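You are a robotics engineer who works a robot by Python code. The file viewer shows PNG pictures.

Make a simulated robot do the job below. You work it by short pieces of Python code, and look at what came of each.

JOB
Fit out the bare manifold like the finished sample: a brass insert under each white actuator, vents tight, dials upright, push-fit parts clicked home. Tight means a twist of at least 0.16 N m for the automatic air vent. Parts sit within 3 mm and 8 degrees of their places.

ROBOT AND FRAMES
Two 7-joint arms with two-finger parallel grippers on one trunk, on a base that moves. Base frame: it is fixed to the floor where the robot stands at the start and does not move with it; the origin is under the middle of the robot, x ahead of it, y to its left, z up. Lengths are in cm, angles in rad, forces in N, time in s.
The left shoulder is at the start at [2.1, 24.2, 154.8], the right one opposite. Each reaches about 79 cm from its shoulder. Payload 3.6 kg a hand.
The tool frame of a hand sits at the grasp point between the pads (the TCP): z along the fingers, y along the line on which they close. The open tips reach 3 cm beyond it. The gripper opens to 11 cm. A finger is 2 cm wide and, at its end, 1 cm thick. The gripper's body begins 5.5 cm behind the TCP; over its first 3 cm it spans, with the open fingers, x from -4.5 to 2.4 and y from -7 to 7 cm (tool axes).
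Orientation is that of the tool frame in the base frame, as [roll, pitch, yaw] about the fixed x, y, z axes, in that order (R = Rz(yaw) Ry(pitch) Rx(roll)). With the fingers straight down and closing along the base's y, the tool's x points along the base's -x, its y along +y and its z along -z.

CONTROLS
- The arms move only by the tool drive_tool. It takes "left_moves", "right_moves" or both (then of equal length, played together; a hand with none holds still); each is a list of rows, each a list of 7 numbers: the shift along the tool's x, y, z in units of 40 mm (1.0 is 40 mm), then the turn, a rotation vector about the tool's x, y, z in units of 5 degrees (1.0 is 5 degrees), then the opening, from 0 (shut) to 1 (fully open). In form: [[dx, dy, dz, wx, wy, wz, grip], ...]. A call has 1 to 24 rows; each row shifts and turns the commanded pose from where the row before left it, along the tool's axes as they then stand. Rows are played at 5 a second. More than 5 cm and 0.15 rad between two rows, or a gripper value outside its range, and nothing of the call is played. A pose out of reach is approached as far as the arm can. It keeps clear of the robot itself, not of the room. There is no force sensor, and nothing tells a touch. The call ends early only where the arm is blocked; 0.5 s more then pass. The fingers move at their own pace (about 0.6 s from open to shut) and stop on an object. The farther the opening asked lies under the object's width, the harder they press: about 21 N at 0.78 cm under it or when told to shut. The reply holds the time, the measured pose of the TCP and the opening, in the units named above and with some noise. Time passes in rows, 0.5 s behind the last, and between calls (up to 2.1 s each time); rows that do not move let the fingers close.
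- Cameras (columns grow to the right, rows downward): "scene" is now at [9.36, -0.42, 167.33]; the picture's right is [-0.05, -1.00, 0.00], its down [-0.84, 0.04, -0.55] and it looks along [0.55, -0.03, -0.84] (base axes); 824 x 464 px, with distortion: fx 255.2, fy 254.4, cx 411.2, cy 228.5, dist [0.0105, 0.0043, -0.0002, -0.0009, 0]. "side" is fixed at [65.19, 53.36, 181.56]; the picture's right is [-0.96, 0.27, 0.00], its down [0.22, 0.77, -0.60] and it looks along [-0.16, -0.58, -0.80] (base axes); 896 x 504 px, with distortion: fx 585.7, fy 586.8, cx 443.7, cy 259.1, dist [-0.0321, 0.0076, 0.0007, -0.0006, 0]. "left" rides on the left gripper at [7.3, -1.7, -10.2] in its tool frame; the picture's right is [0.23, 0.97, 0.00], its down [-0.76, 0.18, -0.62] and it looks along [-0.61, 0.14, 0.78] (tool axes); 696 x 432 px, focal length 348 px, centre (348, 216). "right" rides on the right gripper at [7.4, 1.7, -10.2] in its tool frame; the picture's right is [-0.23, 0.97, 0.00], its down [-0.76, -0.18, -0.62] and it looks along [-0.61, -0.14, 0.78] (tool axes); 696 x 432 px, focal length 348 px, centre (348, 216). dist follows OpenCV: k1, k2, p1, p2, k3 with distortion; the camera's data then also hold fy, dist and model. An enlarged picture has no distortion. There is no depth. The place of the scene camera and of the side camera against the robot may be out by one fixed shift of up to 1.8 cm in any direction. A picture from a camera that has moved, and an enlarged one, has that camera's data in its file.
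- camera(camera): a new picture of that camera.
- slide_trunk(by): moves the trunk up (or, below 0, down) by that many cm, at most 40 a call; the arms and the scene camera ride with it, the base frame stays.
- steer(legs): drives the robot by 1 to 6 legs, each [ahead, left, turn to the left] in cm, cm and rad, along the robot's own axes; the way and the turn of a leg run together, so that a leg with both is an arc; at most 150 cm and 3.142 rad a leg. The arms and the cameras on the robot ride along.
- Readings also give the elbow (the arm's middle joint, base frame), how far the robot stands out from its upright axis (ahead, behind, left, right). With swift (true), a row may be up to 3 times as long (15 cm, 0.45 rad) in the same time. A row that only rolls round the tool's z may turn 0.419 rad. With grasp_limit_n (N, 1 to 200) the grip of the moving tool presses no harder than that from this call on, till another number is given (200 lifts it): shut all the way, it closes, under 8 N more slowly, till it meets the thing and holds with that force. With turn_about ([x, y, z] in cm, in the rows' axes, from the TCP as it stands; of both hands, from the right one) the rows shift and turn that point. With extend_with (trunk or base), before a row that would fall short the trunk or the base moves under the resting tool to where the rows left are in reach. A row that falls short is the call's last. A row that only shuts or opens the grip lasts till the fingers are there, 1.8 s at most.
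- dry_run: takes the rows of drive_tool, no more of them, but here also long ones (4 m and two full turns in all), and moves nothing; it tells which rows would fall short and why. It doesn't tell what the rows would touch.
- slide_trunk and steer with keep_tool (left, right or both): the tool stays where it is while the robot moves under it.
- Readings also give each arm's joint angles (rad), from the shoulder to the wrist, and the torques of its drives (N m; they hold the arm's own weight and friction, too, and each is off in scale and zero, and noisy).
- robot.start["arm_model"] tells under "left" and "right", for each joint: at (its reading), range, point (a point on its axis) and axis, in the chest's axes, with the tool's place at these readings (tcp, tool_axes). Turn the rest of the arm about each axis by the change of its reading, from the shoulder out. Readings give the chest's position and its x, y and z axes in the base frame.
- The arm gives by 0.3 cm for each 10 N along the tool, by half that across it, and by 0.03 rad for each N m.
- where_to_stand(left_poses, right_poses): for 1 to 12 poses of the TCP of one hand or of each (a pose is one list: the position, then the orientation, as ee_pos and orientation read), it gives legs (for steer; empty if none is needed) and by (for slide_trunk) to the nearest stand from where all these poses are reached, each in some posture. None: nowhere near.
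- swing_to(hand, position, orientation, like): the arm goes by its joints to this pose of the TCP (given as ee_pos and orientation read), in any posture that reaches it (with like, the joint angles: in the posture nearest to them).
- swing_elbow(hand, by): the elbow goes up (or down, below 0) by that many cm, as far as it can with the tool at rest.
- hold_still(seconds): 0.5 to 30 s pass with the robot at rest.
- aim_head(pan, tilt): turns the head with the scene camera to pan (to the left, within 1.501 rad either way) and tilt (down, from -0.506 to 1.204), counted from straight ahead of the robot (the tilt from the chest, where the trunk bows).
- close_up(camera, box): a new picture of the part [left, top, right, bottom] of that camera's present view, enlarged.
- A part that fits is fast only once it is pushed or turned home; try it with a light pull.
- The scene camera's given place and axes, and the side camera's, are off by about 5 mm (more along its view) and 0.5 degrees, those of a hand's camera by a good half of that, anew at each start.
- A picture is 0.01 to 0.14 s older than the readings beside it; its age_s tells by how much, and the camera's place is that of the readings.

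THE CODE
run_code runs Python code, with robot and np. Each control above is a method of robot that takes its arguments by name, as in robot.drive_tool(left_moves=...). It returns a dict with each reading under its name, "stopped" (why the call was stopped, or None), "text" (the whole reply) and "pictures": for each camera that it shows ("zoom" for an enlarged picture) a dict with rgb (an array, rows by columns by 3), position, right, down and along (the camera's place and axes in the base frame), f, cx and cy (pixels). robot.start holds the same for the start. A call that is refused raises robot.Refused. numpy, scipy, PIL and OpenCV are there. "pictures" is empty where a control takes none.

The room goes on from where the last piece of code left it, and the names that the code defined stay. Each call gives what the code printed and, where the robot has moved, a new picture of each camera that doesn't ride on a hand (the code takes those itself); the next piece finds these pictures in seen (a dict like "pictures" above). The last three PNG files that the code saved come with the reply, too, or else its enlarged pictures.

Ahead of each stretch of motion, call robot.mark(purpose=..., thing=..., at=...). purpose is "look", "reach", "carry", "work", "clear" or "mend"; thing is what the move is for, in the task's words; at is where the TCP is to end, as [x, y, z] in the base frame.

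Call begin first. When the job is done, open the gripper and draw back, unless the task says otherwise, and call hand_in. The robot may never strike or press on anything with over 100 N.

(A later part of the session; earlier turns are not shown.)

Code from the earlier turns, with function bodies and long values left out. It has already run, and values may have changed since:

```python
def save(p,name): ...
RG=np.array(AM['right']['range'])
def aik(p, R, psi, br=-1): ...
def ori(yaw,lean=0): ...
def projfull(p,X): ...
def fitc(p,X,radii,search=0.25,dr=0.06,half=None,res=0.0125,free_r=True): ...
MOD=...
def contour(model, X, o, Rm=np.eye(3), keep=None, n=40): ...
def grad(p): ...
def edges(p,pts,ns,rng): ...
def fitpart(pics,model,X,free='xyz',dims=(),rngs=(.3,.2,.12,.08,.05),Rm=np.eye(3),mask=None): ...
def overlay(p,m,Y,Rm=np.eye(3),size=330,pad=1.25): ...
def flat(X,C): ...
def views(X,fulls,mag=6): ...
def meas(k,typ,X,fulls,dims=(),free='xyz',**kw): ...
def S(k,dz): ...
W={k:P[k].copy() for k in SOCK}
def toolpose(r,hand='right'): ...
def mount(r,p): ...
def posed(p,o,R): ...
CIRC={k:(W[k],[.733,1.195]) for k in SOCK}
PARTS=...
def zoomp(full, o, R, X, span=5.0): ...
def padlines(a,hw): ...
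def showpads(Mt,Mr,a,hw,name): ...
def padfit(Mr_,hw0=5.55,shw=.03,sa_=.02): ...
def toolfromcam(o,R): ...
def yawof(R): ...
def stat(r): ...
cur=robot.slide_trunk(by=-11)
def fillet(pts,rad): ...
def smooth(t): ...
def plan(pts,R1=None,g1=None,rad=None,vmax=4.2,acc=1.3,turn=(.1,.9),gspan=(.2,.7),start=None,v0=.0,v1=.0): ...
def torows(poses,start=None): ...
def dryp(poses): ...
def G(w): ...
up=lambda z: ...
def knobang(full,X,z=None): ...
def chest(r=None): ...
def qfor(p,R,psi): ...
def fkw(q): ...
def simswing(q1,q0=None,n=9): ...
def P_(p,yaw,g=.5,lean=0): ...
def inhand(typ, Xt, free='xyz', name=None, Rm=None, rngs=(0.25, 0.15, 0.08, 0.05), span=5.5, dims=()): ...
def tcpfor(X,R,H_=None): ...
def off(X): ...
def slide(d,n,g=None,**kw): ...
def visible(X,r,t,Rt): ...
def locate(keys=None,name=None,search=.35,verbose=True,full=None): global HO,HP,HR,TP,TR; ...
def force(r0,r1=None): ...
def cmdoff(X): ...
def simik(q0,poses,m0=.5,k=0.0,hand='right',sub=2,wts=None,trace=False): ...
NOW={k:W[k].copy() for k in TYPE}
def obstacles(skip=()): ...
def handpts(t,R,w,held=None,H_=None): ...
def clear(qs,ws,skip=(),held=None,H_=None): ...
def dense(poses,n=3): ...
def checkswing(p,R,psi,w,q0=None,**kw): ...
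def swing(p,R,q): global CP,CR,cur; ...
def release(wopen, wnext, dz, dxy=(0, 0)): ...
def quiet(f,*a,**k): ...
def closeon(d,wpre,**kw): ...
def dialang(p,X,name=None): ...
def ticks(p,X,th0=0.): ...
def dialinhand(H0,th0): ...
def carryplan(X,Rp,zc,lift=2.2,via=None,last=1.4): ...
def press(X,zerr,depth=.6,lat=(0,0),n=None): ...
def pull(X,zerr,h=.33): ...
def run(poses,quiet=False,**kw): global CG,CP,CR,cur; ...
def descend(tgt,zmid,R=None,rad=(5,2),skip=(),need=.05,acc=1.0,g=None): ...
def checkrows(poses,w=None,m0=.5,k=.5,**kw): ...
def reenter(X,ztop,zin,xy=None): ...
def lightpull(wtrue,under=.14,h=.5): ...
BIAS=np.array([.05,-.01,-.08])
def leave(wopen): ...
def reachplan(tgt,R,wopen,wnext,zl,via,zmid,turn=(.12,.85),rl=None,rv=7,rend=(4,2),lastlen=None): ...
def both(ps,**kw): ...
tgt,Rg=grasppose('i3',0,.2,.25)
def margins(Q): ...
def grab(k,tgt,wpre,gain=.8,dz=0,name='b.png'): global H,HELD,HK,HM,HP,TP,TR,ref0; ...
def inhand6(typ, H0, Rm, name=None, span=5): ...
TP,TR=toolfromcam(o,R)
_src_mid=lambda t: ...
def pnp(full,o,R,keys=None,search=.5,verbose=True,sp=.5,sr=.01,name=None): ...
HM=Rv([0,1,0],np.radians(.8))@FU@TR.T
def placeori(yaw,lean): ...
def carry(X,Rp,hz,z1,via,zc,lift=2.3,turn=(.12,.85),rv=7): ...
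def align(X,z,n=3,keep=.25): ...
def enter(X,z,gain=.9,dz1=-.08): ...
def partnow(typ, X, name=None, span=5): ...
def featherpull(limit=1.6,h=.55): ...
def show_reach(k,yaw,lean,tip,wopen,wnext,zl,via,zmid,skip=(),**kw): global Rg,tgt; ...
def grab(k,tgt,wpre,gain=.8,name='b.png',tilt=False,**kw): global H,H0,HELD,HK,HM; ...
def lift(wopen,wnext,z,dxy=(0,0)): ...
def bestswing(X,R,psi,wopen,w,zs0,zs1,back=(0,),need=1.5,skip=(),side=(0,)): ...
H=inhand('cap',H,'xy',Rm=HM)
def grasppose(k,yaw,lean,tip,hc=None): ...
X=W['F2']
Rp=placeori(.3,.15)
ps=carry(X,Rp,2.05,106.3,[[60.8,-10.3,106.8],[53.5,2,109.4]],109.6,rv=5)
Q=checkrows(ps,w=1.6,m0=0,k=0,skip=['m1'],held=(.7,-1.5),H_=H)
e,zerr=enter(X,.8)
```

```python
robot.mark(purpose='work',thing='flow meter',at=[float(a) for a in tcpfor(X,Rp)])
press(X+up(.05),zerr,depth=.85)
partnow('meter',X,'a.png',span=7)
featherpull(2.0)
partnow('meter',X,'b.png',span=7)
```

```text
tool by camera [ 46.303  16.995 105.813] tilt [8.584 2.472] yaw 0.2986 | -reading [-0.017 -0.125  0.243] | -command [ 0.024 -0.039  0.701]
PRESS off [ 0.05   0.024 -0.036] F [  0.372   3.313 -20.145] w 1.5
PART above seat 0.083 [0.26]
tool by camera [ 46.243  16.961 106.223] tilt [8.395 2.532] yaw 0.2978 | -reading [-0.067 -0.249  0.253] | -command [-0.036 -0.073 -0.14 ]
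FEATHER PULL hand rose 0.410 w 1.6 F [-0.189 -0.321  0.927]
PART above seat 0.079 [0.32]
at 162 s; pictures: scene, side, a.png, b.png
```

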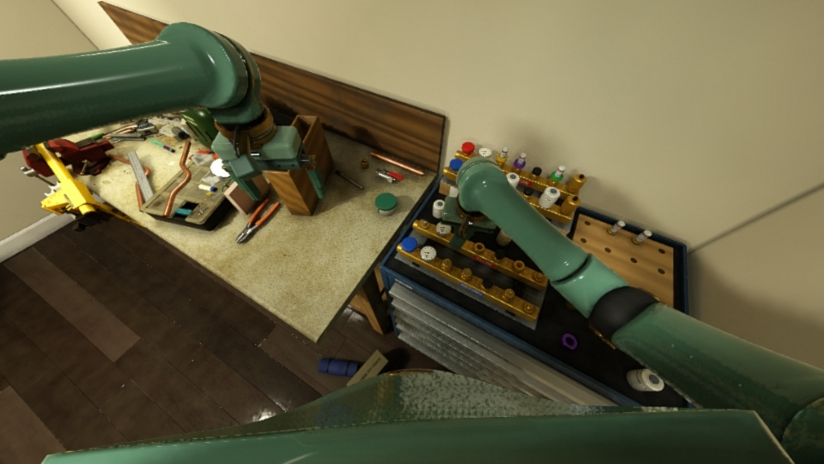

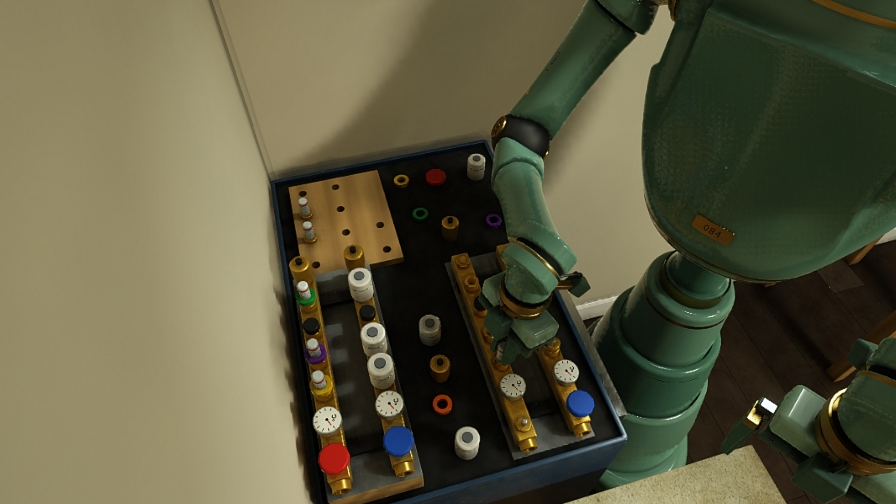

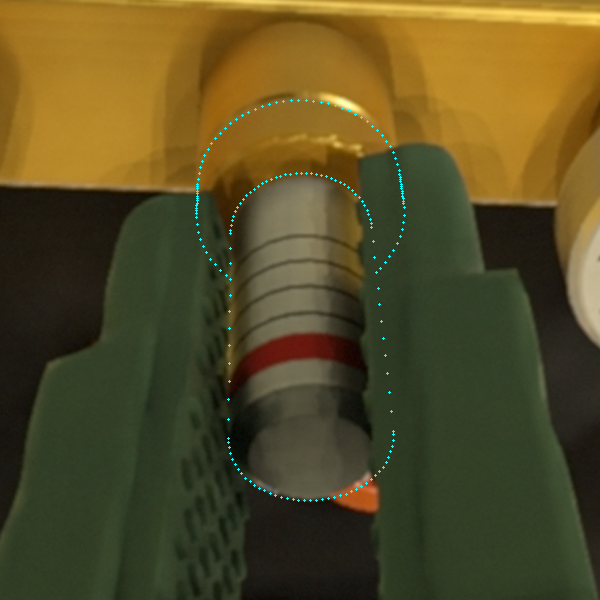

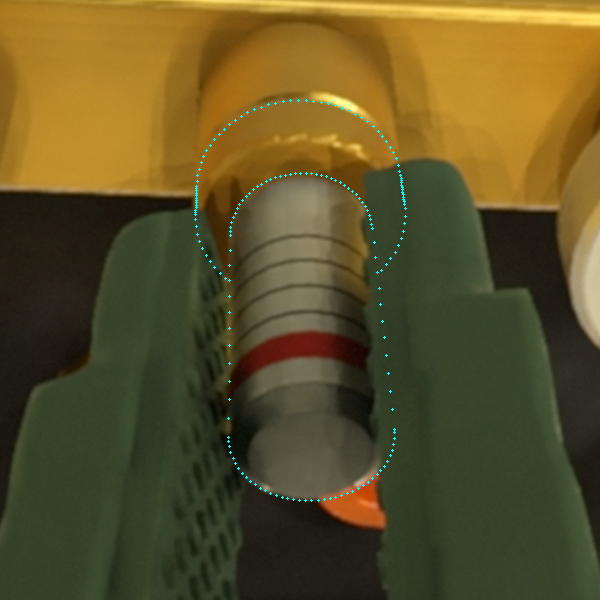

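```python
NOW['m1']=W['F2'].copy();PARTS['mF2']=(W['F2']+up(.06),'meter');HELD=None
ps=show_reach('m2',.25,.15,.97,2.9,3.0,110.6,[[55,1,108.5],[62,-12,107.5]],107.2,rend=(4,2.2),rv=6,rl=(1.6,4))
print(np.array([p[0] for p in ps]))
Q=simik(cur['right_joint angles'],ps,0,0);print([round(fkw(q)[2][1],1) for q in Q])
```

```text
psi [35, 34, 36, 41, 46, 51, 51, 45, 44] q end [ 0.578  0.725 -0.188  0.868  1.185 -1.589  0.456] elbow [ 40.2   -22.993 125.449] min elbow y -28.3 min margin 0.42
  clearance [('m1', (0.19, 6, 15)), ('dial2', (0.75, 1, 25)), ('tray', (1.04, 53, 8)), ('m3', (1.54, 53, 10)), ('F2', (1.59, 0, 31))]
dry 18 every row is in reach
[[ 46.279  17.034 106.363]
 [ 46.279  17.034 107.05 ]
 [ 46.279  17.034 108.89 ]
 [ 46.714  16.233 110.06 ]
 [ 47.963  13.937 110.189]
 [ 49.79   10.579 109.755]
 [ 51.763   6.951 109.279]
 [ 53.735   3.321 108.826]
 [ 55.706  -0.319 108.438]
 [ 57.674  -3.966 108.118]
 [ 59.658  -7.608 107.838]
 [ 62.074 -10.975 107.591]
 [ 65.117 -13.788 107.406]
 [ 68.404 -15.869 107.261]
 [ 70.565 -17.175 106.417]
 [ 71.106 -17.502 104.549]
 [ 71.106 -17.502 102.592]
 [ 71.106 -17.502 101.906]]
[np.float64(-10.7), np.float64(-10.6), np.float64(-10.3), np.float64(-10.8), np.float64(-12.9), np.float64(-15.7), np.float64(-18.7), np.float64(-21.4), np.float64(-23.8), np.float64(-25.8), np.float64(-27.5), np.float64(-28.3), np.float64(-27.9), np.float64(-26.4), np.float64(-24.9), np.float64(-24.0), np.float64(-23.3), np.float64(-23.0)]
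at 162 s; pictures: scene, side
```

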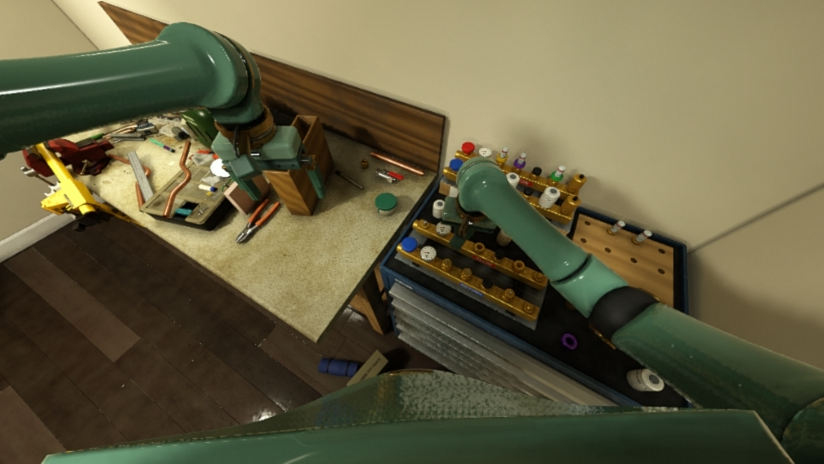

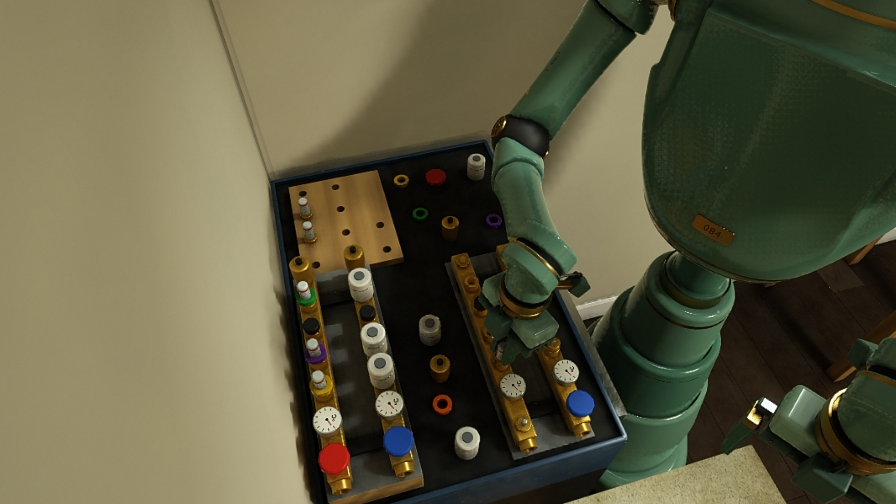

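```python
def reachplan(tgt,R,wopen,wnext,zl,via,zmid,turn=(.12,.85),rl=None,rv=7,rend=(4,2),ex=(0,0),ent=(0,0),gspan=(.15,.5)):
    a=leave(wopen);c=tgt-BIAS;p0=a[-1][0]
    pts=[[p0[0]+ex[0],p0[1]+ex[1],zl]]+via+[[c[0]+ent[0],c[1]+ent[1],zmid],c]
    rl=rl or (max(zl-p0[2]-1.3,.5),5)
    return a+plan(pts,R,G(wnext),rad=[rl]+[rv]*len(via)+[rend],start=a[-1],turn=turn,gspan=gspan)
ps=show_reach('m2',.25,.15,.97,2.9,3.0,111.0,[[55.5,1,108.3],[62.5,-11.5,107.2]],107.2,rend=(4,2.0),rv=6,rl=(1.7,4),ex=(1.0,.3))
print(np.array([p[0] for p in ps]))
robot.mark(purpose='reach',thing='flow meter',at=[float(a) for a in tgt])
run(ps,grasp_limit_n=200)
locate(full='a.png',name='b.png');print('err',TP-tgt)
```

```text
psi [35, 34, 36, 41, 46, 50, 50, 46, 45] q end [ 0.579  0.728 -0.196  0.868  1.19  -1.586  0.457] elbow [ 40.218 -23.049 125.499] min elbow y -27.8 min margin 0.43
  clearance [('m1', (0.2, 2, 15)), ('dial2', (0.75, 1, 25)), ('tray', (1.04, 53, 8)), ('m3', (1.54, 53, 10)), ('sbar', (1.55, 33, 25))]
dry 18 every row is in reach
[[ 46.279  17.034 106.363]
 [ 46.426  17.078 107.046]
 [ 46.835  17.201 108.941]
 [ 47.443  16.717 110.315]
 [ 48.665  14.569 110.52 ]
 [ 50.352  11.228 109.991]
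 [ 52.22    7.517 109.377]
 [ 54.102   3.81  108.787]
 [ 56.044   0.12  108.293]
 [ 58.048  -3.548 107.901]
 [ 60.109  -7.193 107.581]
 [ 62.546 -10.598 107.335]
 [ 65.531 -13.54  107.211]
 [ 68.653 -15.791 107.163]
 [ 70.657 -17.189 106.404]
 [ 71.106 -17.502 104.597]
 [ 71.106 -17.502 102.606]
 [ 71.106 -17.502 101.906]]
t 166.0 pos [71.1, -17.27, 101.56] ori [3.142, 0.151, -2.886] w 2.99 elbow [40.14, -22.95, 125.39] psi 46 
  q [0.571, 0.733, -0.201, 0.876, 1.196, -1.58, 0.456] tau [12.18, 10.48, 4.21, 4.91, 0.15, 0.17, 0.03] chest [2.14, 5.68, 143.84] stopped None
pnp ['h_i3', 'h_m1', 'm2', 'm3'] rms 0.68 sd [0.028 0.03  0.026]
tool by camera [ 71.005 -17.545 101.784] tilt [8.485 2.088] yaw 0.2529 | -reading [-0.095 -0.275  0.224] | -command [-0.1   -0.043 -0.122]
err [-0.15  -0.033 -0.042]
at 166 s; pictures: scene, side, b.png, a.png
```

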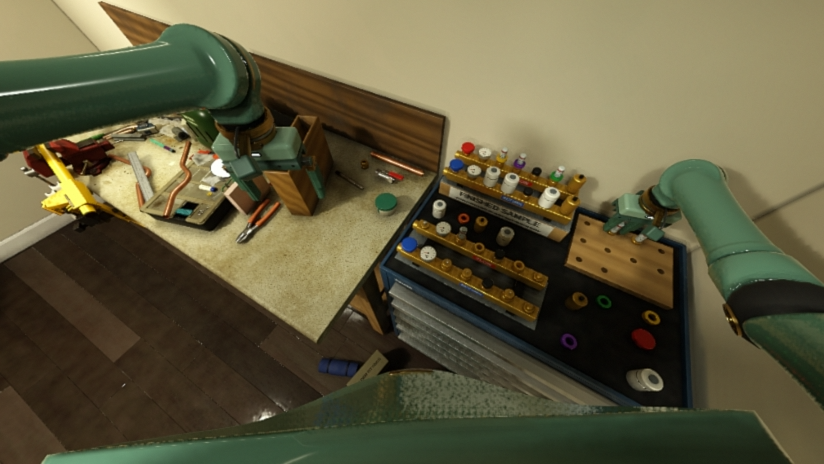

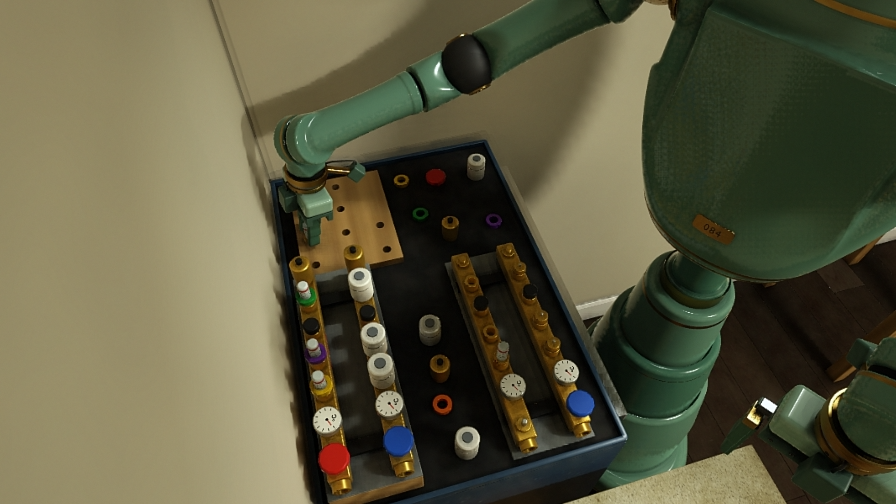

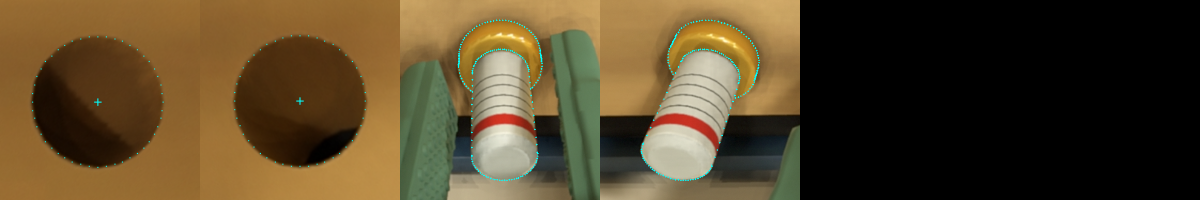

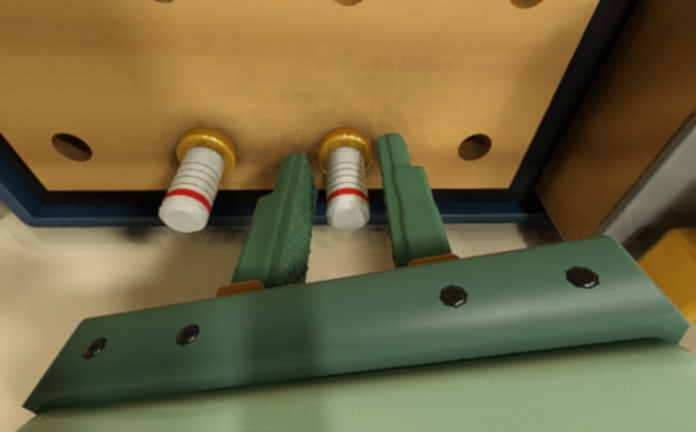

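```python
def aim(tgt,tolx=.25,tolz=.06):
    e=tgt-TP;y=np.r_[TR[:2,1],0];x=np.cross(y,[0,0,1]);d=y*(e@y)*(abs(e@y)>.04)+x*(e@x)*(abs(e@x)>tolx)+up(e[2]*(abs(e[2])>tolz));return TP+d
grab('m2',aim(tgt),2.8)
X=W['F3'];Rp=placeori(.3,.15)
ps=carry(X,Rp,2.05,106.0,[[61.5,-11,106.6],[53.5,1,109.4]],109.6,rv=5)
Q=checkrows(ps,w=1.6,m0=0,k=0,skip=['m2'],held=(.7,-1.5),H_=H);dryp(ps)
print(np.array([p[0] for p in ps]))
```

```text
tool by camera [ 71.012 -17.583 101.767] tilt [8.484 2.025] yaw 0.2475 | -reading [-0.088 -0.273  0.227] | -command [-0.094 -0.081 -0.139]
w 1.5 moved [ 0.006 -0.037 -0.017] asked [0. 0. 0.] expected [-0.209  0.042 -4.042] F [-0.211  0.266 -0.208]
in hand (upright tool frame) [-0.111 -0.007 -4.042] [0.28] 
  psi [45, 46, 50, 51, 48, 43, 39, 37] q end [ 0.459  0.417 -0.65   1.862  1.369 -2.352  1.859] elbow [ 34.954 -15.391 118.63 ] min elbow y -28.0 min margin 0.46
  clearance [('tray', (-1.17, 0, 51)), ('mat', (0.48, 0, 51)), ('F3', (0.63, 44, 51)), ('sbase', (0.9, 20, 52)), ('cap2', (1.39, 36, 56))]
dry 15 every row is in reach
[[ 71.106 -17.502 102.529]
 [ 71.105 -17.501 104.241]
 [ 70.299 -16.956 105.59 ]
 [ 68.106 -15.471 106.183]
 [ 64.994 -13.351 106.387]
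 [ 61.99  -10.815 106.75 ]
 [ 59.439  -7.861 107.338]
 [ 57.264  -4.647 108.082]
 [ 55.108  -1.414 108.8  ]
 [ 52.926   1.846 109.275]
 [ 50.725   5.121 109.475]
 [ 48.577   8.309 109.527]
 [ 46.977  10.685 109.28 ]
 [ 46.16   11.897 108.449]
 [ 46.117  11.962 107.837]]
at 167 s; pictures: scene, side, a.png, b.png
```

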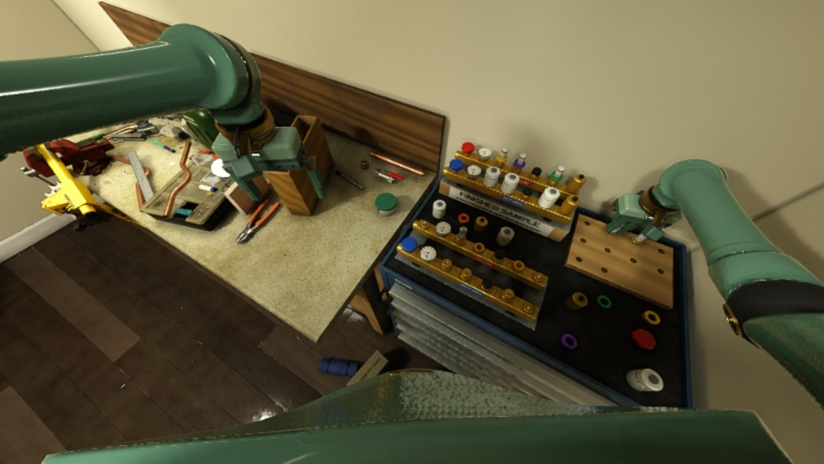

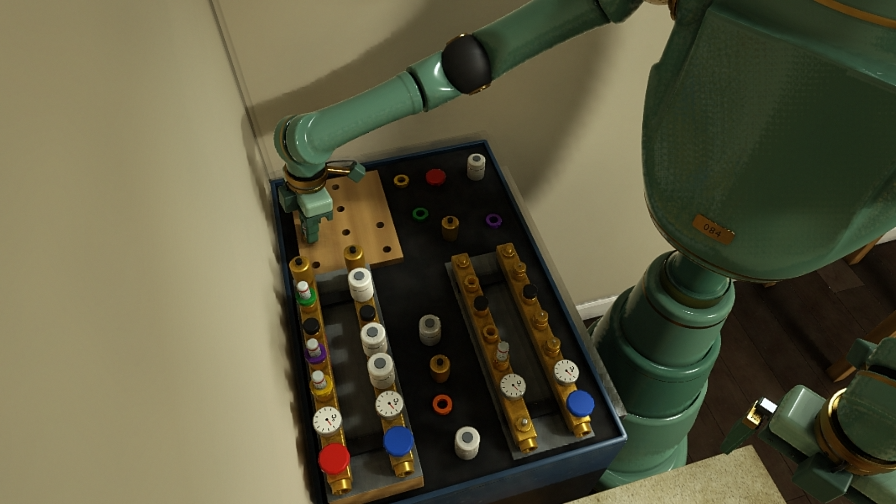

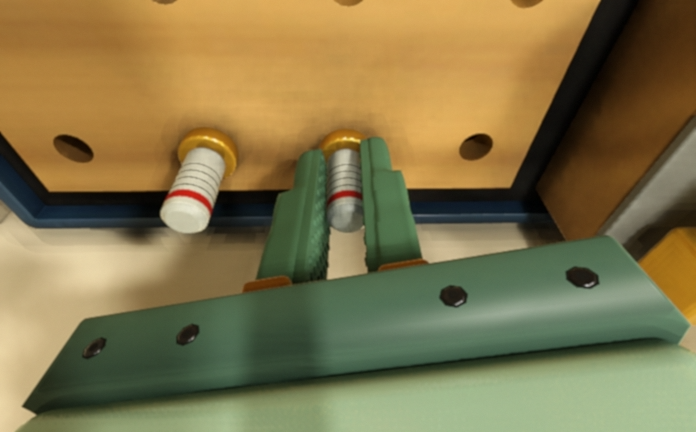

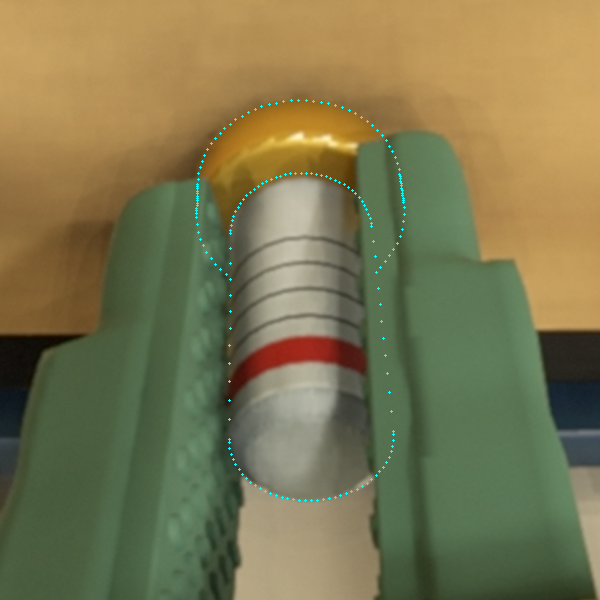

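```python
robot.mark(purpose='carry',thing='flow meter',at=[float(a) for a in tcpfor(X,Rp)])
run(ps);CIRC.pop('F3');locate(full='a.png');ref0=cur;print(off(X))
MOD['meterS']=[[.69,-1.5,0,.12]]+MOD['meter']
H6,R6_=inhand6('meterS',H,HM,'c.png',span=8)
inhand('meterS',H,'xy','b.png',Rm=HM,span=8,rngs=(.12,.08,.05))
```

```text
t 170.0 pos [46.34, 12.02, 107.65] ori [-3.139, 0.152, -2.842] w 1.5 elbow [34.93, -15.41, 118.12] psi 38 
  q [0.463, 0.422, -0.651, 1.862, 1.375, -2.353, 1.862] tau [11.35, 0.72, 4.6, 4.92, -0.03, 0.13, -0.03] chest [2.25, 5.57, 143.78] stopped None
pnp ['F5', 'orange', 'dF1', 'h_i1', 'h_cap1', 'h_m1', 'h_m2', 'actB', 'F0', 'capF4', 'F6', 'mF2'] rms 0.73 sd [0.013 0.015 0.014]
tool by camera [ 46.286  11.86  107.822] tilt [8.386 2.17 ] yaw 0.2954 | -reading [-0.054 -0.16   0.172] | -command [ 0.169 -0.102 -0.015]
[ 0.12  -0.113  2.115]
in hand [-0.167  0.008 -4.041] tilt deg [1.931 0.289] sd [0.012 0.006 0.025 0.219 0.197] inl 0.76
in hand (upright tool frame) [-0.17   0.018 -4.042] [0.3]
at 170 s; pictures: scene, side, a.png, c.png, b.png
```

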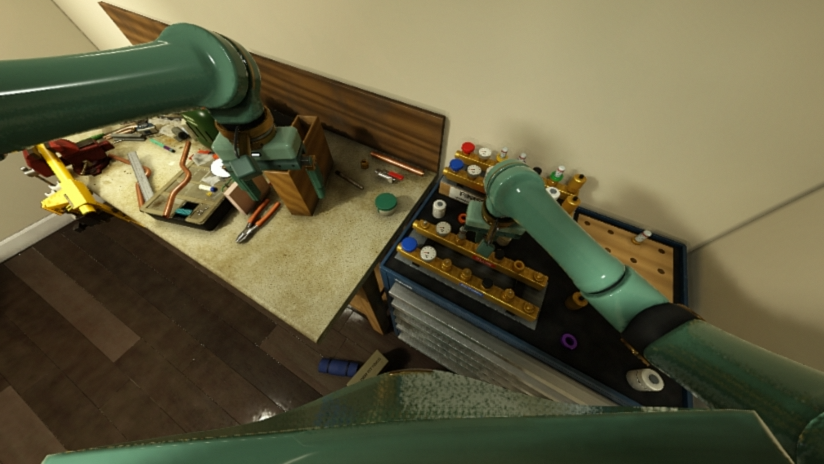

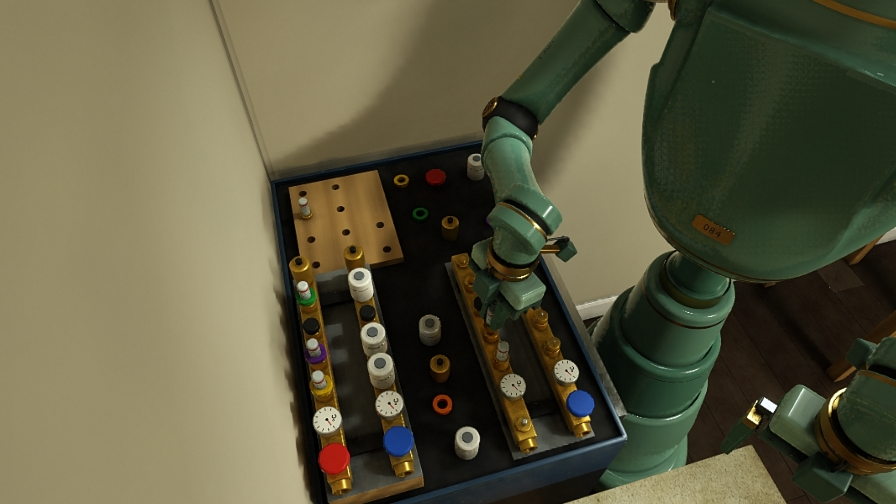

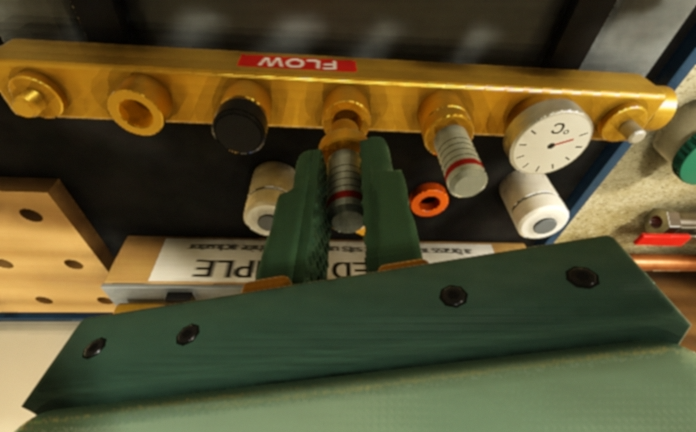

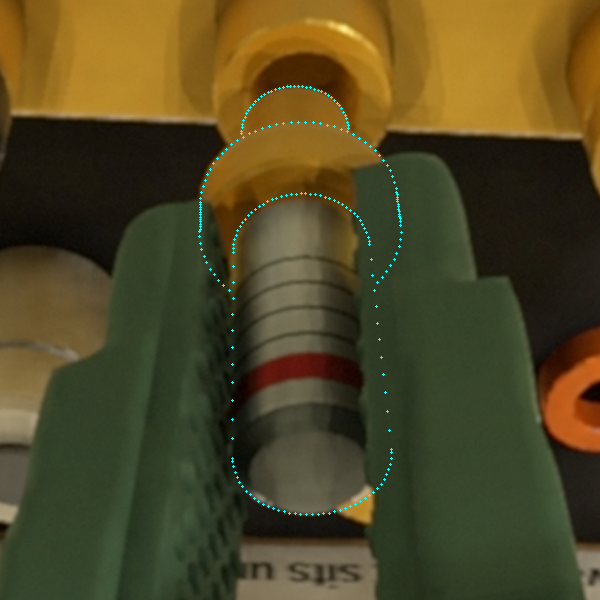

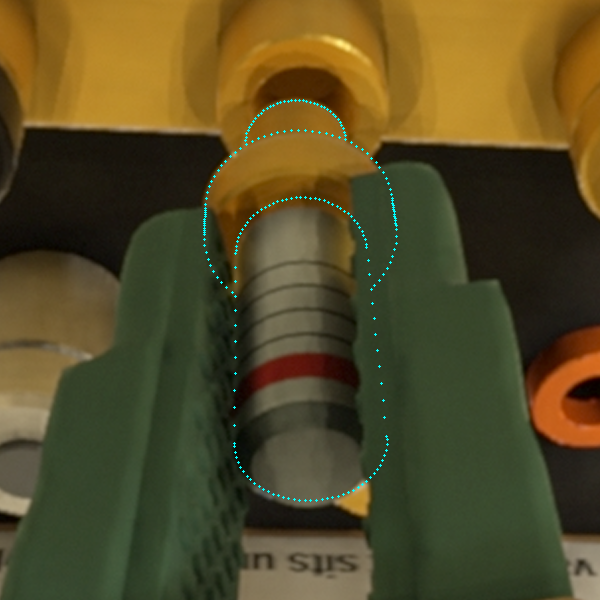

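```python
H=np.array([-.17,.005,-4.042])
align(X,1.68)
e,zerr=enter(X,.8);save(HP,'a.png')
```

```text
tool by camera [ 46.176  11.865 107.315] tilt [8.401 2.103] yaw 0.2964 | -reading [-0.044 -0.215  0.265] | -command [ 0.031 -0.146 -0.145]
ALIGN from [ 0.061 -0.118  2.106] to [-0.048 -0.118  1.598] cmd [-0.081  0.053  1.744] F [-0.32  -0.07   1.562]
tool by camera [ 46.164  12.018 106.572] tilt [8.446 2.146] yaw 0.2960 | -reading [ 0.064 -0.212  0.162] | -command [-0.024 -0.099 -0.09 ]
ENTER from [-0.048 -0.118  1.598] to [-0.057  0.038  0.856] cmd [-0.038  0.16   0.946] F [-1.345 -0.87   1.561]
at 172 s; pictures: scene, side, a.png
```

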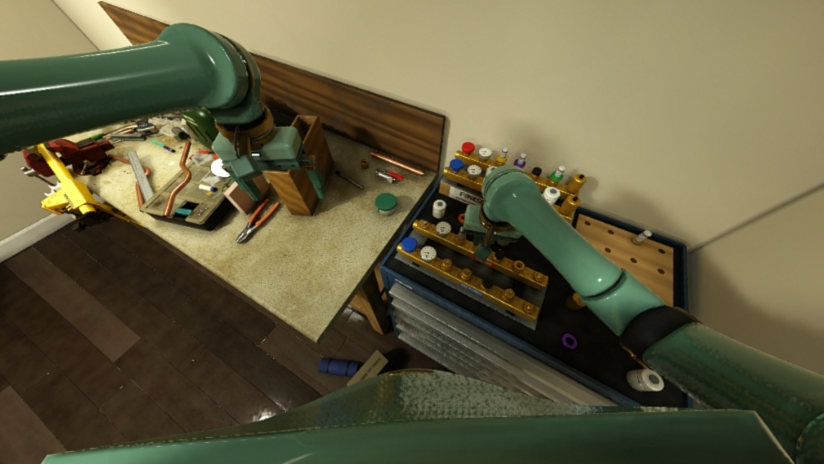

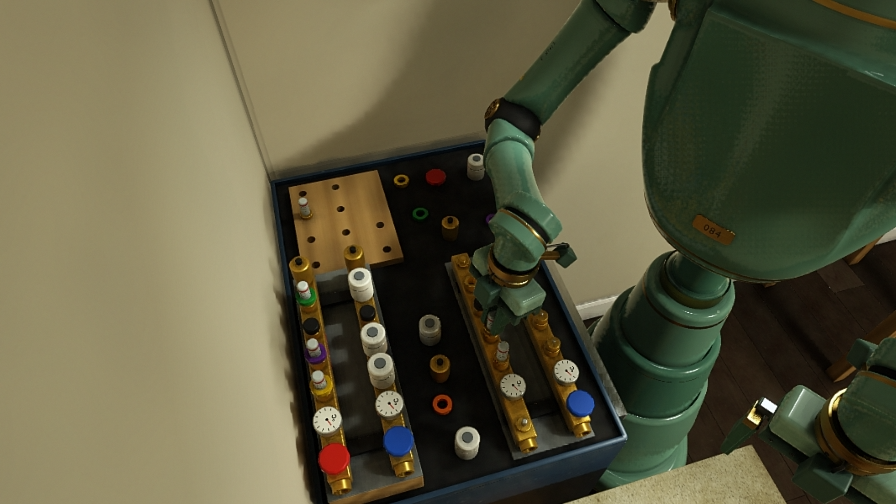

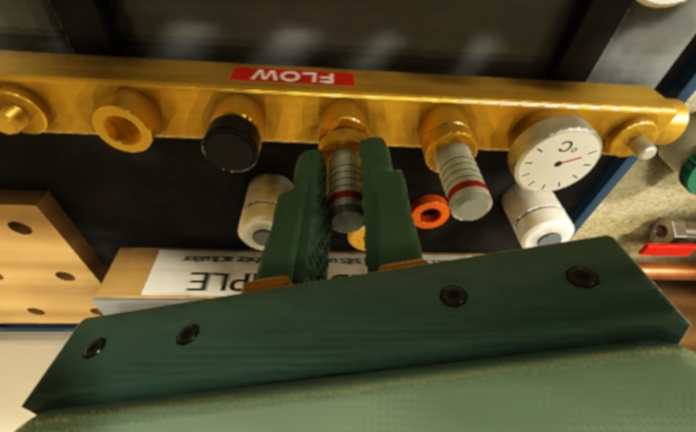

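```python
robot.mark(purpose='work',thing='flow meter',at=[float(a) for a in tcpfor(X,Rp)])
press(X+up(.05),zerr,depth=.85,lat=(.02,-.09))
partnow('meter',X,'a.png',span=7)
featherpull(2.0)
partnow('meter',X,'b.png',span=7)
```

```text
tool by camera [ 46.195  11.977 105.716] tilt [8.582 2.352] yaw 0.2954 | -reading [ 0.045 -0.263  0.056] | -command [-0.013 -0.05   0.654]
PRESS off [-0.016  0.012 -0.049] F [ -1.678   1.339 -17.697] w 1.5
PART above seat 0.070 [0.23]
tool by camera [ 46.075  11.938 106.094] tilt [8.529 2.324] yaw 0.2949 | -reading [-0.045 -0.222  0.004] | -command [-0.133 -0.09  -0.172]
FEATHER PULL hand rose 0.378 w 1.58 F [-2.2   -1.236  6.783]
PART above seat 0.081 [0.31]
at 175 s; pictures: scene, side, a.png, b.png
```

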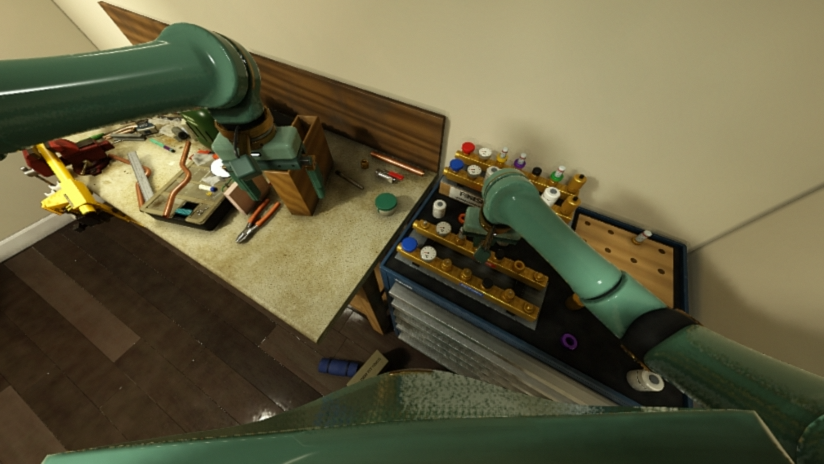

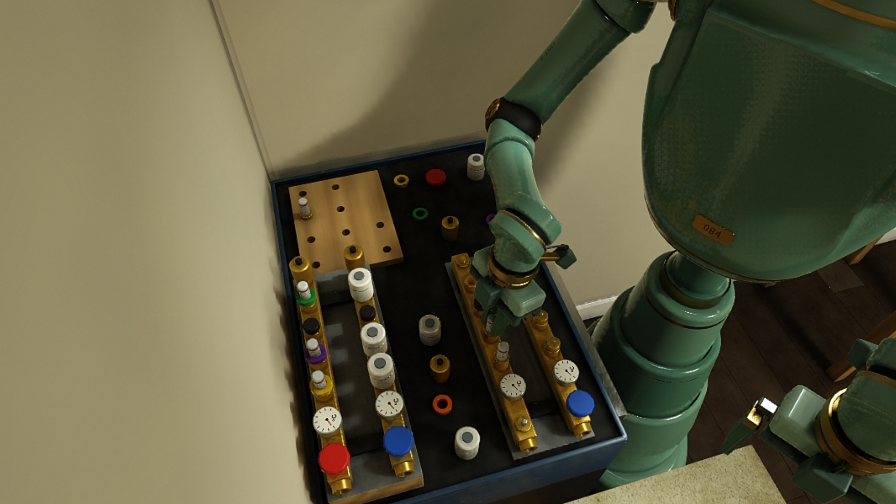

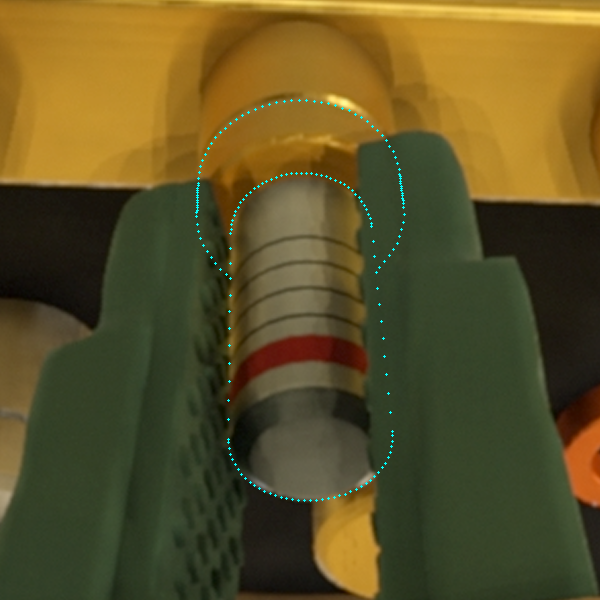

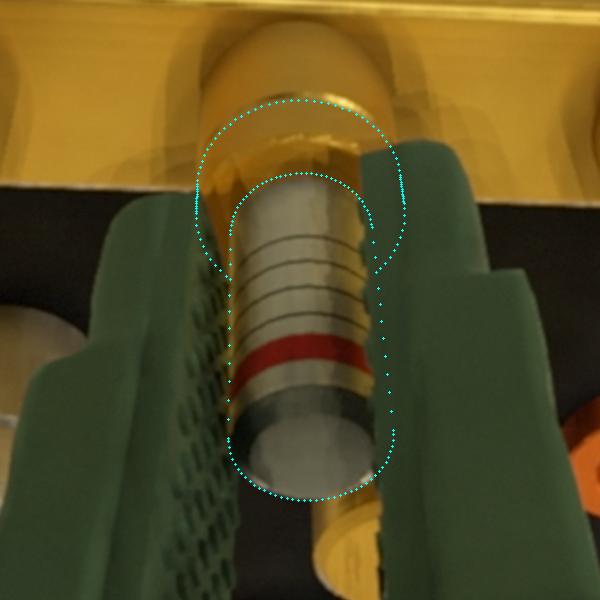

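```python
NOW['m2']=W['F3'].copy();PARTS['mF3']=(W['F3']+up(.06),'meter');HELD=None
print(RG.T)
c0,Rc0=chest()
def rng(p,lean=0,yaw=0,by=0,psis=range(0,91,5)):
    out=[]
    for psi in psis:
        s=aik(Rc0.T@(np.array(p)-c0-up(by)),Rc0.T@ori(yaw,lean),np.radians(psi))
        if not s: continue
        q=s[0];m=np.minimum(q-RG[:,0],RG[:,1]-q)[:6];e=c0+up(by)+Rc0@s[2]
        if m.min()>.12 and e[1]>-28.2: out.append((psi,q[3]))
    return '%d-%d q4 %.2f'%(out[0][0],out[-1][0],out[0][1]) if out else '-'
T_={'actA':W['actA']+up(5),'actB':W['actB']+up(5),'actC':W['actC']+up(5),'actC+':W['actC']+up(10),'ventA':W['ventA']+up(5),'ventB':W['ventB']+up(5),'ventB+':W['ventB']+up(12),'red':W['red']+up(4),'red+':W['red']+up(9),'green':W['green']+up(3.2),'yellow':W['yellow']+up(3.2),'yellow+':W['yellow']+up(9),'purple':W['purple']+up(3.2),'purple+':W['purple']+up(9),
 'F0':W['F0']+up(4),'F2':W['F2']+up(4),'F3':W['F3']+up(4),'F5+':W['F5']+up(9),'F6':W['F6']+up(5),'R6':W['R6']+up(5),'R6+':W['R6']+up(8),'R5':W['R5']+up(4),'R5+':W['R5']+up(9),'R2':W['R2']+up(4),'R2+':W['R2']+up(9),'R3+':W['R3']+up(9)}
for k,p in T_.items(): print('%-8s'%k,*['%-16s'%rng(p,by=b) for b in(-3,0,4,8,12)])
```

```text
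[[-1.152 -0.401 -2.566  0.035 -2.862 -2.862 -3.002]
 [ 2.967  2.566  2.566  2.513  2.862  2.862  3.002]]
actA     0-90 q4 1.45     0-90 q4 1.37     0-90 q4 1.25     0-90 q4 1.09     0-90 q4 0.88    
actB     0-90 q4 0.46     -                -                -                -               
actC     10-35 q4 2.24    0-40 q4 2.16     0-40 q4 2.04     0-45 q4 1.90     0-45 q4 1.75    
actC+    -                30-35 q4 2.29    0-40 q4 2.19     0-40 q4 2.07     0-45 q4 1.94    
ventA    0-90 q4 1.22     0-90 q4 1.13     0-90 q4 0.98     0-90 q4 0.77     -               
ventB    10-35 q4 2.05    0-35 q4 1.98     0-40 q4 1.86     0-40 q4 1.73     0-45 q4 1.58    
ventB+   -                35-35 q4 2.14    10-35 q4 2.05    0-35 q4 1.95     0-40 q4 1.83    
red      0-30 q4 1.97     0-30 q4 1.90     0-35 q4 1.78     0-40 q4 1.64     0-40 q4 1.49    
red+     -                20-30 q4 2.02    0-30 q4 1.92     0-35 q4 1.81     0-35 q4 1.68    
green    0-35 q4 1.85     0-35 q4 1.77     0-40 q4 1.65     0-45 q4 1.51     0-50 q4 1.34    
yellow   0-30 q4 1.69     0-30 q4 1.61     0-35 q4 1.49     0-35 q4 1.34     0-45 q4 1.16    
yellow+  25-25 q4 1.82    0-25 q4 1.76     0-30 q4 1.66     0-30 q4 1.54     0-35 q4 1.41    
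purple   0-30 q4 2.28     0-30 q4 2.19     0-35 q4 2.06     0-35 q4 1.91     0-40 q4 1.76    
purple+  -                20-30 q4 2.35    0-30 q4 2.24     0-30 q4 2.12     0-35 q4 1.98    
F0       0-90 q4 1.13     0-90 q4 1.05     0-90 q4 0.91     0-90 q4 0.72     -               
F2       15-90 q4 1.60    0-90 q4 1.54     0-90 q4 1.44     0-90 q4 1.32     0-90 q4 1.17    
F3       25-90 q4 1.75    0-90 q4 1.70     0-90 q4 1.60     0-90 q4 1.49     0-90 q4 1.35    
F5+      50-90 q4 2.07    40-90 q4 2.02    25-90 q4 1.95    0-90 q4 1.86     0-90 q4 1.75    
F6       35-50 q4 2.06    25-50 q4 2.00    0-55 q4 1.91     0-60 q4 1.80     0-90 q4 1.67    
R6       40-40 q4 2.33    25-40 q4 2.26    0-40 q4 2.16     0-40 q4 2.04     0-90 q4 1.91    
R6+      -                40-40 q4 2.33    20-40 q4 2.24    0-40 q4 2.13     0-40 q4 2.01    
R5       40-90 q4 2.24    25-90 q4 2.18    0-90 q4 2.08     0-90 q4 1.96     0-90 q4 1.83    
R5+      50-90 q4 2.33    45-90 q4 2.28    30-90 q4 2.20    0-90 q4 2.10     0-90 q4 1.99    
R2       30-90 q4 1.84    10-90 q4 1.78    0-90 q4 1.68     0-90 q4 1.57     0-90 q4 1.44    
R2+      45-90 q4 1.91    40-90 q4 1.87    20-90 q4 1.80    0-90 q4 1.71     0-90 q4 1.60    
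R3+      50-90 q4 2.07    40-90 q4 2.03    30-90 q4 1.96    0-90 q4 1.87     0-90 q4 1.76
at 175 s; pictures: none, as the robot has not moved
```

```python
for lean in(.1,.15,.2):
    print(lean);ps=show_reach('actB',.9,lean,2.0,2.9,4.9,109.3,[[54.5,17,107.5]],106.2,rend=(4,2.0),rv=6,rl=(2.5,3),ex=(4.2,1.3),turn=(.25,.85),gspan=(.25,.6))
print(np.array([p[0] for p in ps]))
```

```text
0.1
  psi [38, 38, 36, 36, 37, 38] q end [ 0.949 -0.016 -0.803  0.62   1.068 -1.568  0.58 ] elbow [ 37.423   2.338 126.981] min elbow y -15.5 min margin 0.39
  clearance [('m2', (0.18, 2, 15)), ('m1', (0.51, 5, 27)), ('cap2', (1.2, 0, 8)), ('F3', (1.44, 0, 7)), ('F4', (1.77, 0, 8))]
dry 12 every row is in reach
0.15
  psi [38, 38, 37, 37, 37, 38] q end [ 0.899  0.029 -0.802  0.744  1.047 -1.562  0.616] elbow [ 37.494   0.724 125.651] min elbow y -15.5 min margin 0.43
  clearance [('m2', (0.18, 2, 15)), ('m1', (0.51, 5, 27)), ('cap2', (1.2, 0, 8)), ('F3', (1.44, 0, 7)), ('F4', (1.77, 0, 8))]
dry 12 every row is in reach
0.2
  psi [38, 38, 37, 37, 37, 38] q end [ 0.858  0.066 -0.803  0.841  1.021 -1.541  0.638] elbow [ 37.471  -0.649 124.607] min elbow y -15.5 min margin 0.47
  clearance [('m2', (0.18, 2, 15)), ('m1', (0.51, 5, 27)), ('cap2', (1.2, 0, 8)), ('F3', (1.44, 0, 7)), ('F4', (1.77, 0, 8))]
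dry 12 every row is in reach
[[ 46.208  12.027 106.266]
 [ 46.734  12.19  106.645]
 [ 48.234  12.654 107.729]
 [ 50.552  13.711 108.733]
 [ 52.902  15.63  108.195]
 [ 54.143  18.158 107.471]
 [ 54.571  20.734 107.007]
 [ 54.672  23.487 106.605]
 [ 54.738  25.987 105.601]
 [ 54.756  26.663 103.875]
 [ 54.756  26.663 101.988]
 [ 54.756  26.663 101.319]]
at 175 s; pictures: scene, side
```

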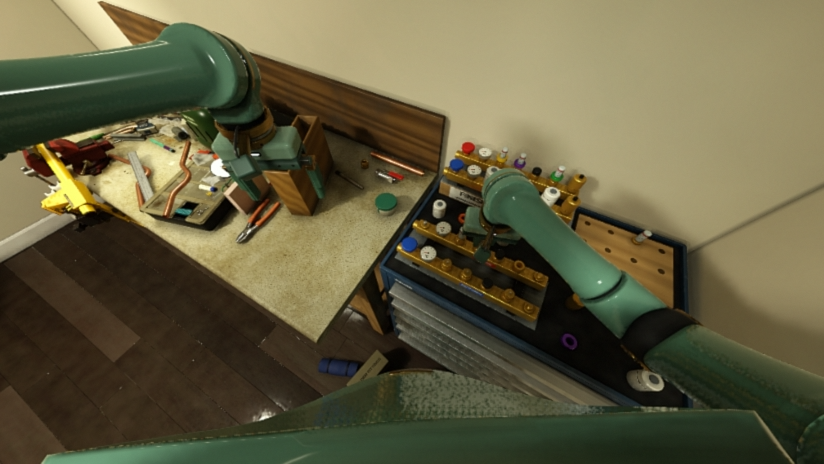

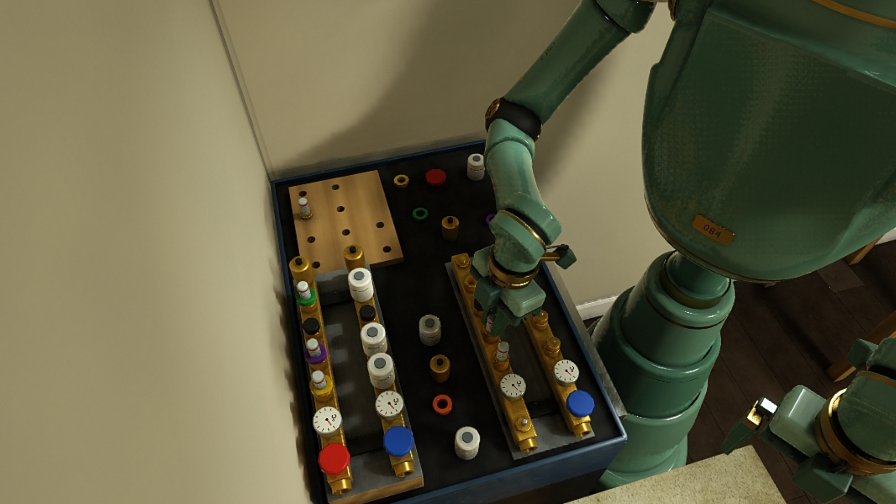

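```python
ps=show_reach('actB',.9,.12,2.0,2.9,4.9,109.3,[[54.5,17,107.5]],106.4,rend=(4,2.0),rv=6,rl=(2.5,3),ex=(4.4,1.2),turn=(.25,.85),gspan=(.25,.6))
robot.mark(purpose='reach',thing='white actuator',at=[float(a) for a in tgt])
run(ps,grasp_limit_n=200)
locate(full='a.png',name='b.png');print('err',TP-tgt)
```

```text
psi [38, 38, 37, 36, 37, 38] q end [ 0.928  0.004 -0.802  0.674  1.06  -1.568  0.597] elbow [ 37.469   1.651 126.403] min elbow y -15.5 min margin 0.41
  clearance [('m2', (0.18, 2, 15)), ('m1', (0.52, 5, 27)), ('cap2', (1.2, 0, 8)), ('F3', (1.44, 0, 7)), ('F4', (1.77, 0, 8))]
dry 12 every row is in reach
t 178.0 pos [54.81, 26.96, 100.91] ori [-3.14, 0.116, -2.239] w 4.89 elbow [37.43, 2.1, 126.21] psi 39 
  q [0.932, -0.002, -0.806, 0.656, 1.059, -1.56, 0.588] tau [16.84, -1.42, 3.16, 5.05, 0.14, 0.06, 0.04] chest [2.09, 5.72, 143.7] stopped None
pnp ['orange', 'actB', 'F0'] rms 0.36 sd [0.025 0.026 0.022]
tool by camera [ 54.921  26.714 101.092] tilt [4.143 5.04 ] yaw 0.8996 | -reading [ 0.111 -0.246  0.182] | -command [ 0.085 -0.051 -0.186]
err [ 0.035 -0.041 -0.106]
at 178 s; pictures: scene, side, b.png, a.png
```

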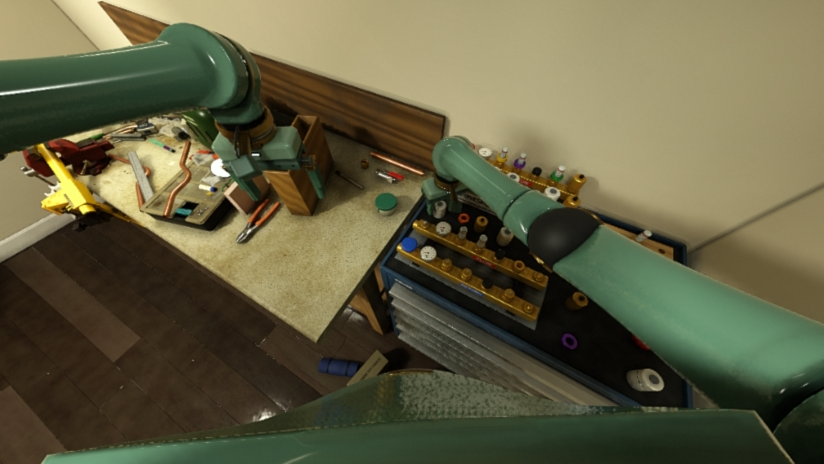

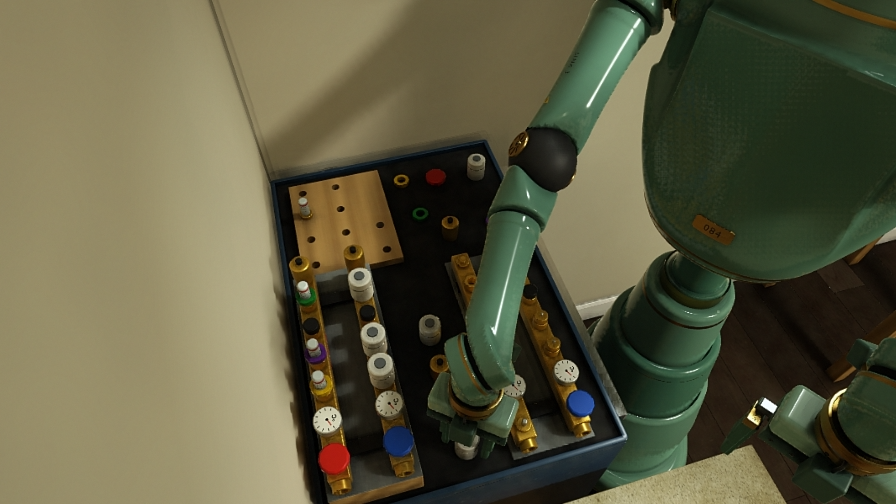

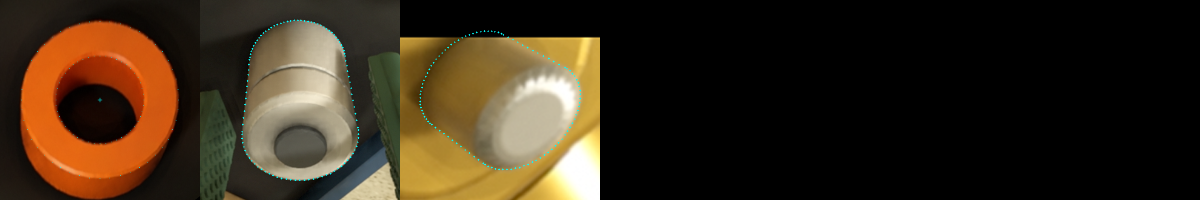

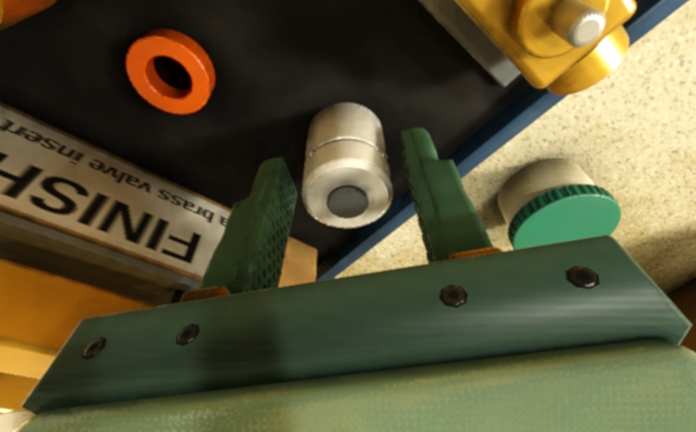

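```python
grab('actB',TP.copy(),4.6)
H6,R6_=inhand6('act',H,HM,'c.png',span=7)
X=np.r_[W['R2'][:2],100.55];Rp=placeori(.9,.12)
ps=carry(X,Rp,3.3,109.5,[[45,24.5,109.8]],109.8,rv=6,lift=4)
Q=checkrows(ps,w=3.5,m0=0,k=0,skip=['actB'],held=(1.76,0),H_=H);dryp(ps)
print(np.array([p[0] for p in ps]))
```

```text
pnp ['orange', 'F0'] rms 0.21 sd [0.024 0.027 0.023]
tool by camera [ 54.846  26.704 101.062] tilt [4.579 5.378] yaw 0.8981 | -reading [ 0.026 -0.146  0.112] | -command [ 0.01  -0.061 -0.216]
w 3.42 moved [-0.075 -0.011 -0.029] asked [0. 0. 0.] expected [-0.346  0.021 -4.958] F [-0.577  0.117 -0.565]
in hand (upright tool frame) [-0.345  0.02  -4.958] [0.76] 
in hand [-0.354  0.022 -4.965] tilt deg [0.645 0.17 ] sd [0.008 0.006 0.024 0.527 0.226] inl 0.99
  psi [38, 37, 34, 33, 34, 34] q end [ 0.481  0.304 -0.794  1.941  1.471 -2.461  1.55 ] elbow [ 33.662 -11.894 117.711] min elbow y -11.9 min margin 0.38
  clearance [('mat', (0.29, 0, 51)), ('i3', (0.85, 32, 51)), ('dial1', (1.67, 32, 53)), ('dial2', (1.85, 17, 56)), ('i2', (2.27, 32, 57))]
dry 11 every row is in reach
[[ 54.837  26.765 101.906]
 [ 54.837  26.765 103.694]
 [ 54.73   26.74  106.558]
 [ 53.568  26.473 108.758]
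 [ 51.123  25.91  109.61 ]
 [ 47.581  24.911 109.724]
 [ 44.11   23.014 109.844]
 [ 41.264  20.413 109.956]
 [ 39.312  18.276 109.885]
 [ 38.192  17.051 109.44 ]
 [ 38.051  16.897 108.892]]
at 179 s; pictures: scene, side, a.png, b.png, c.png
```

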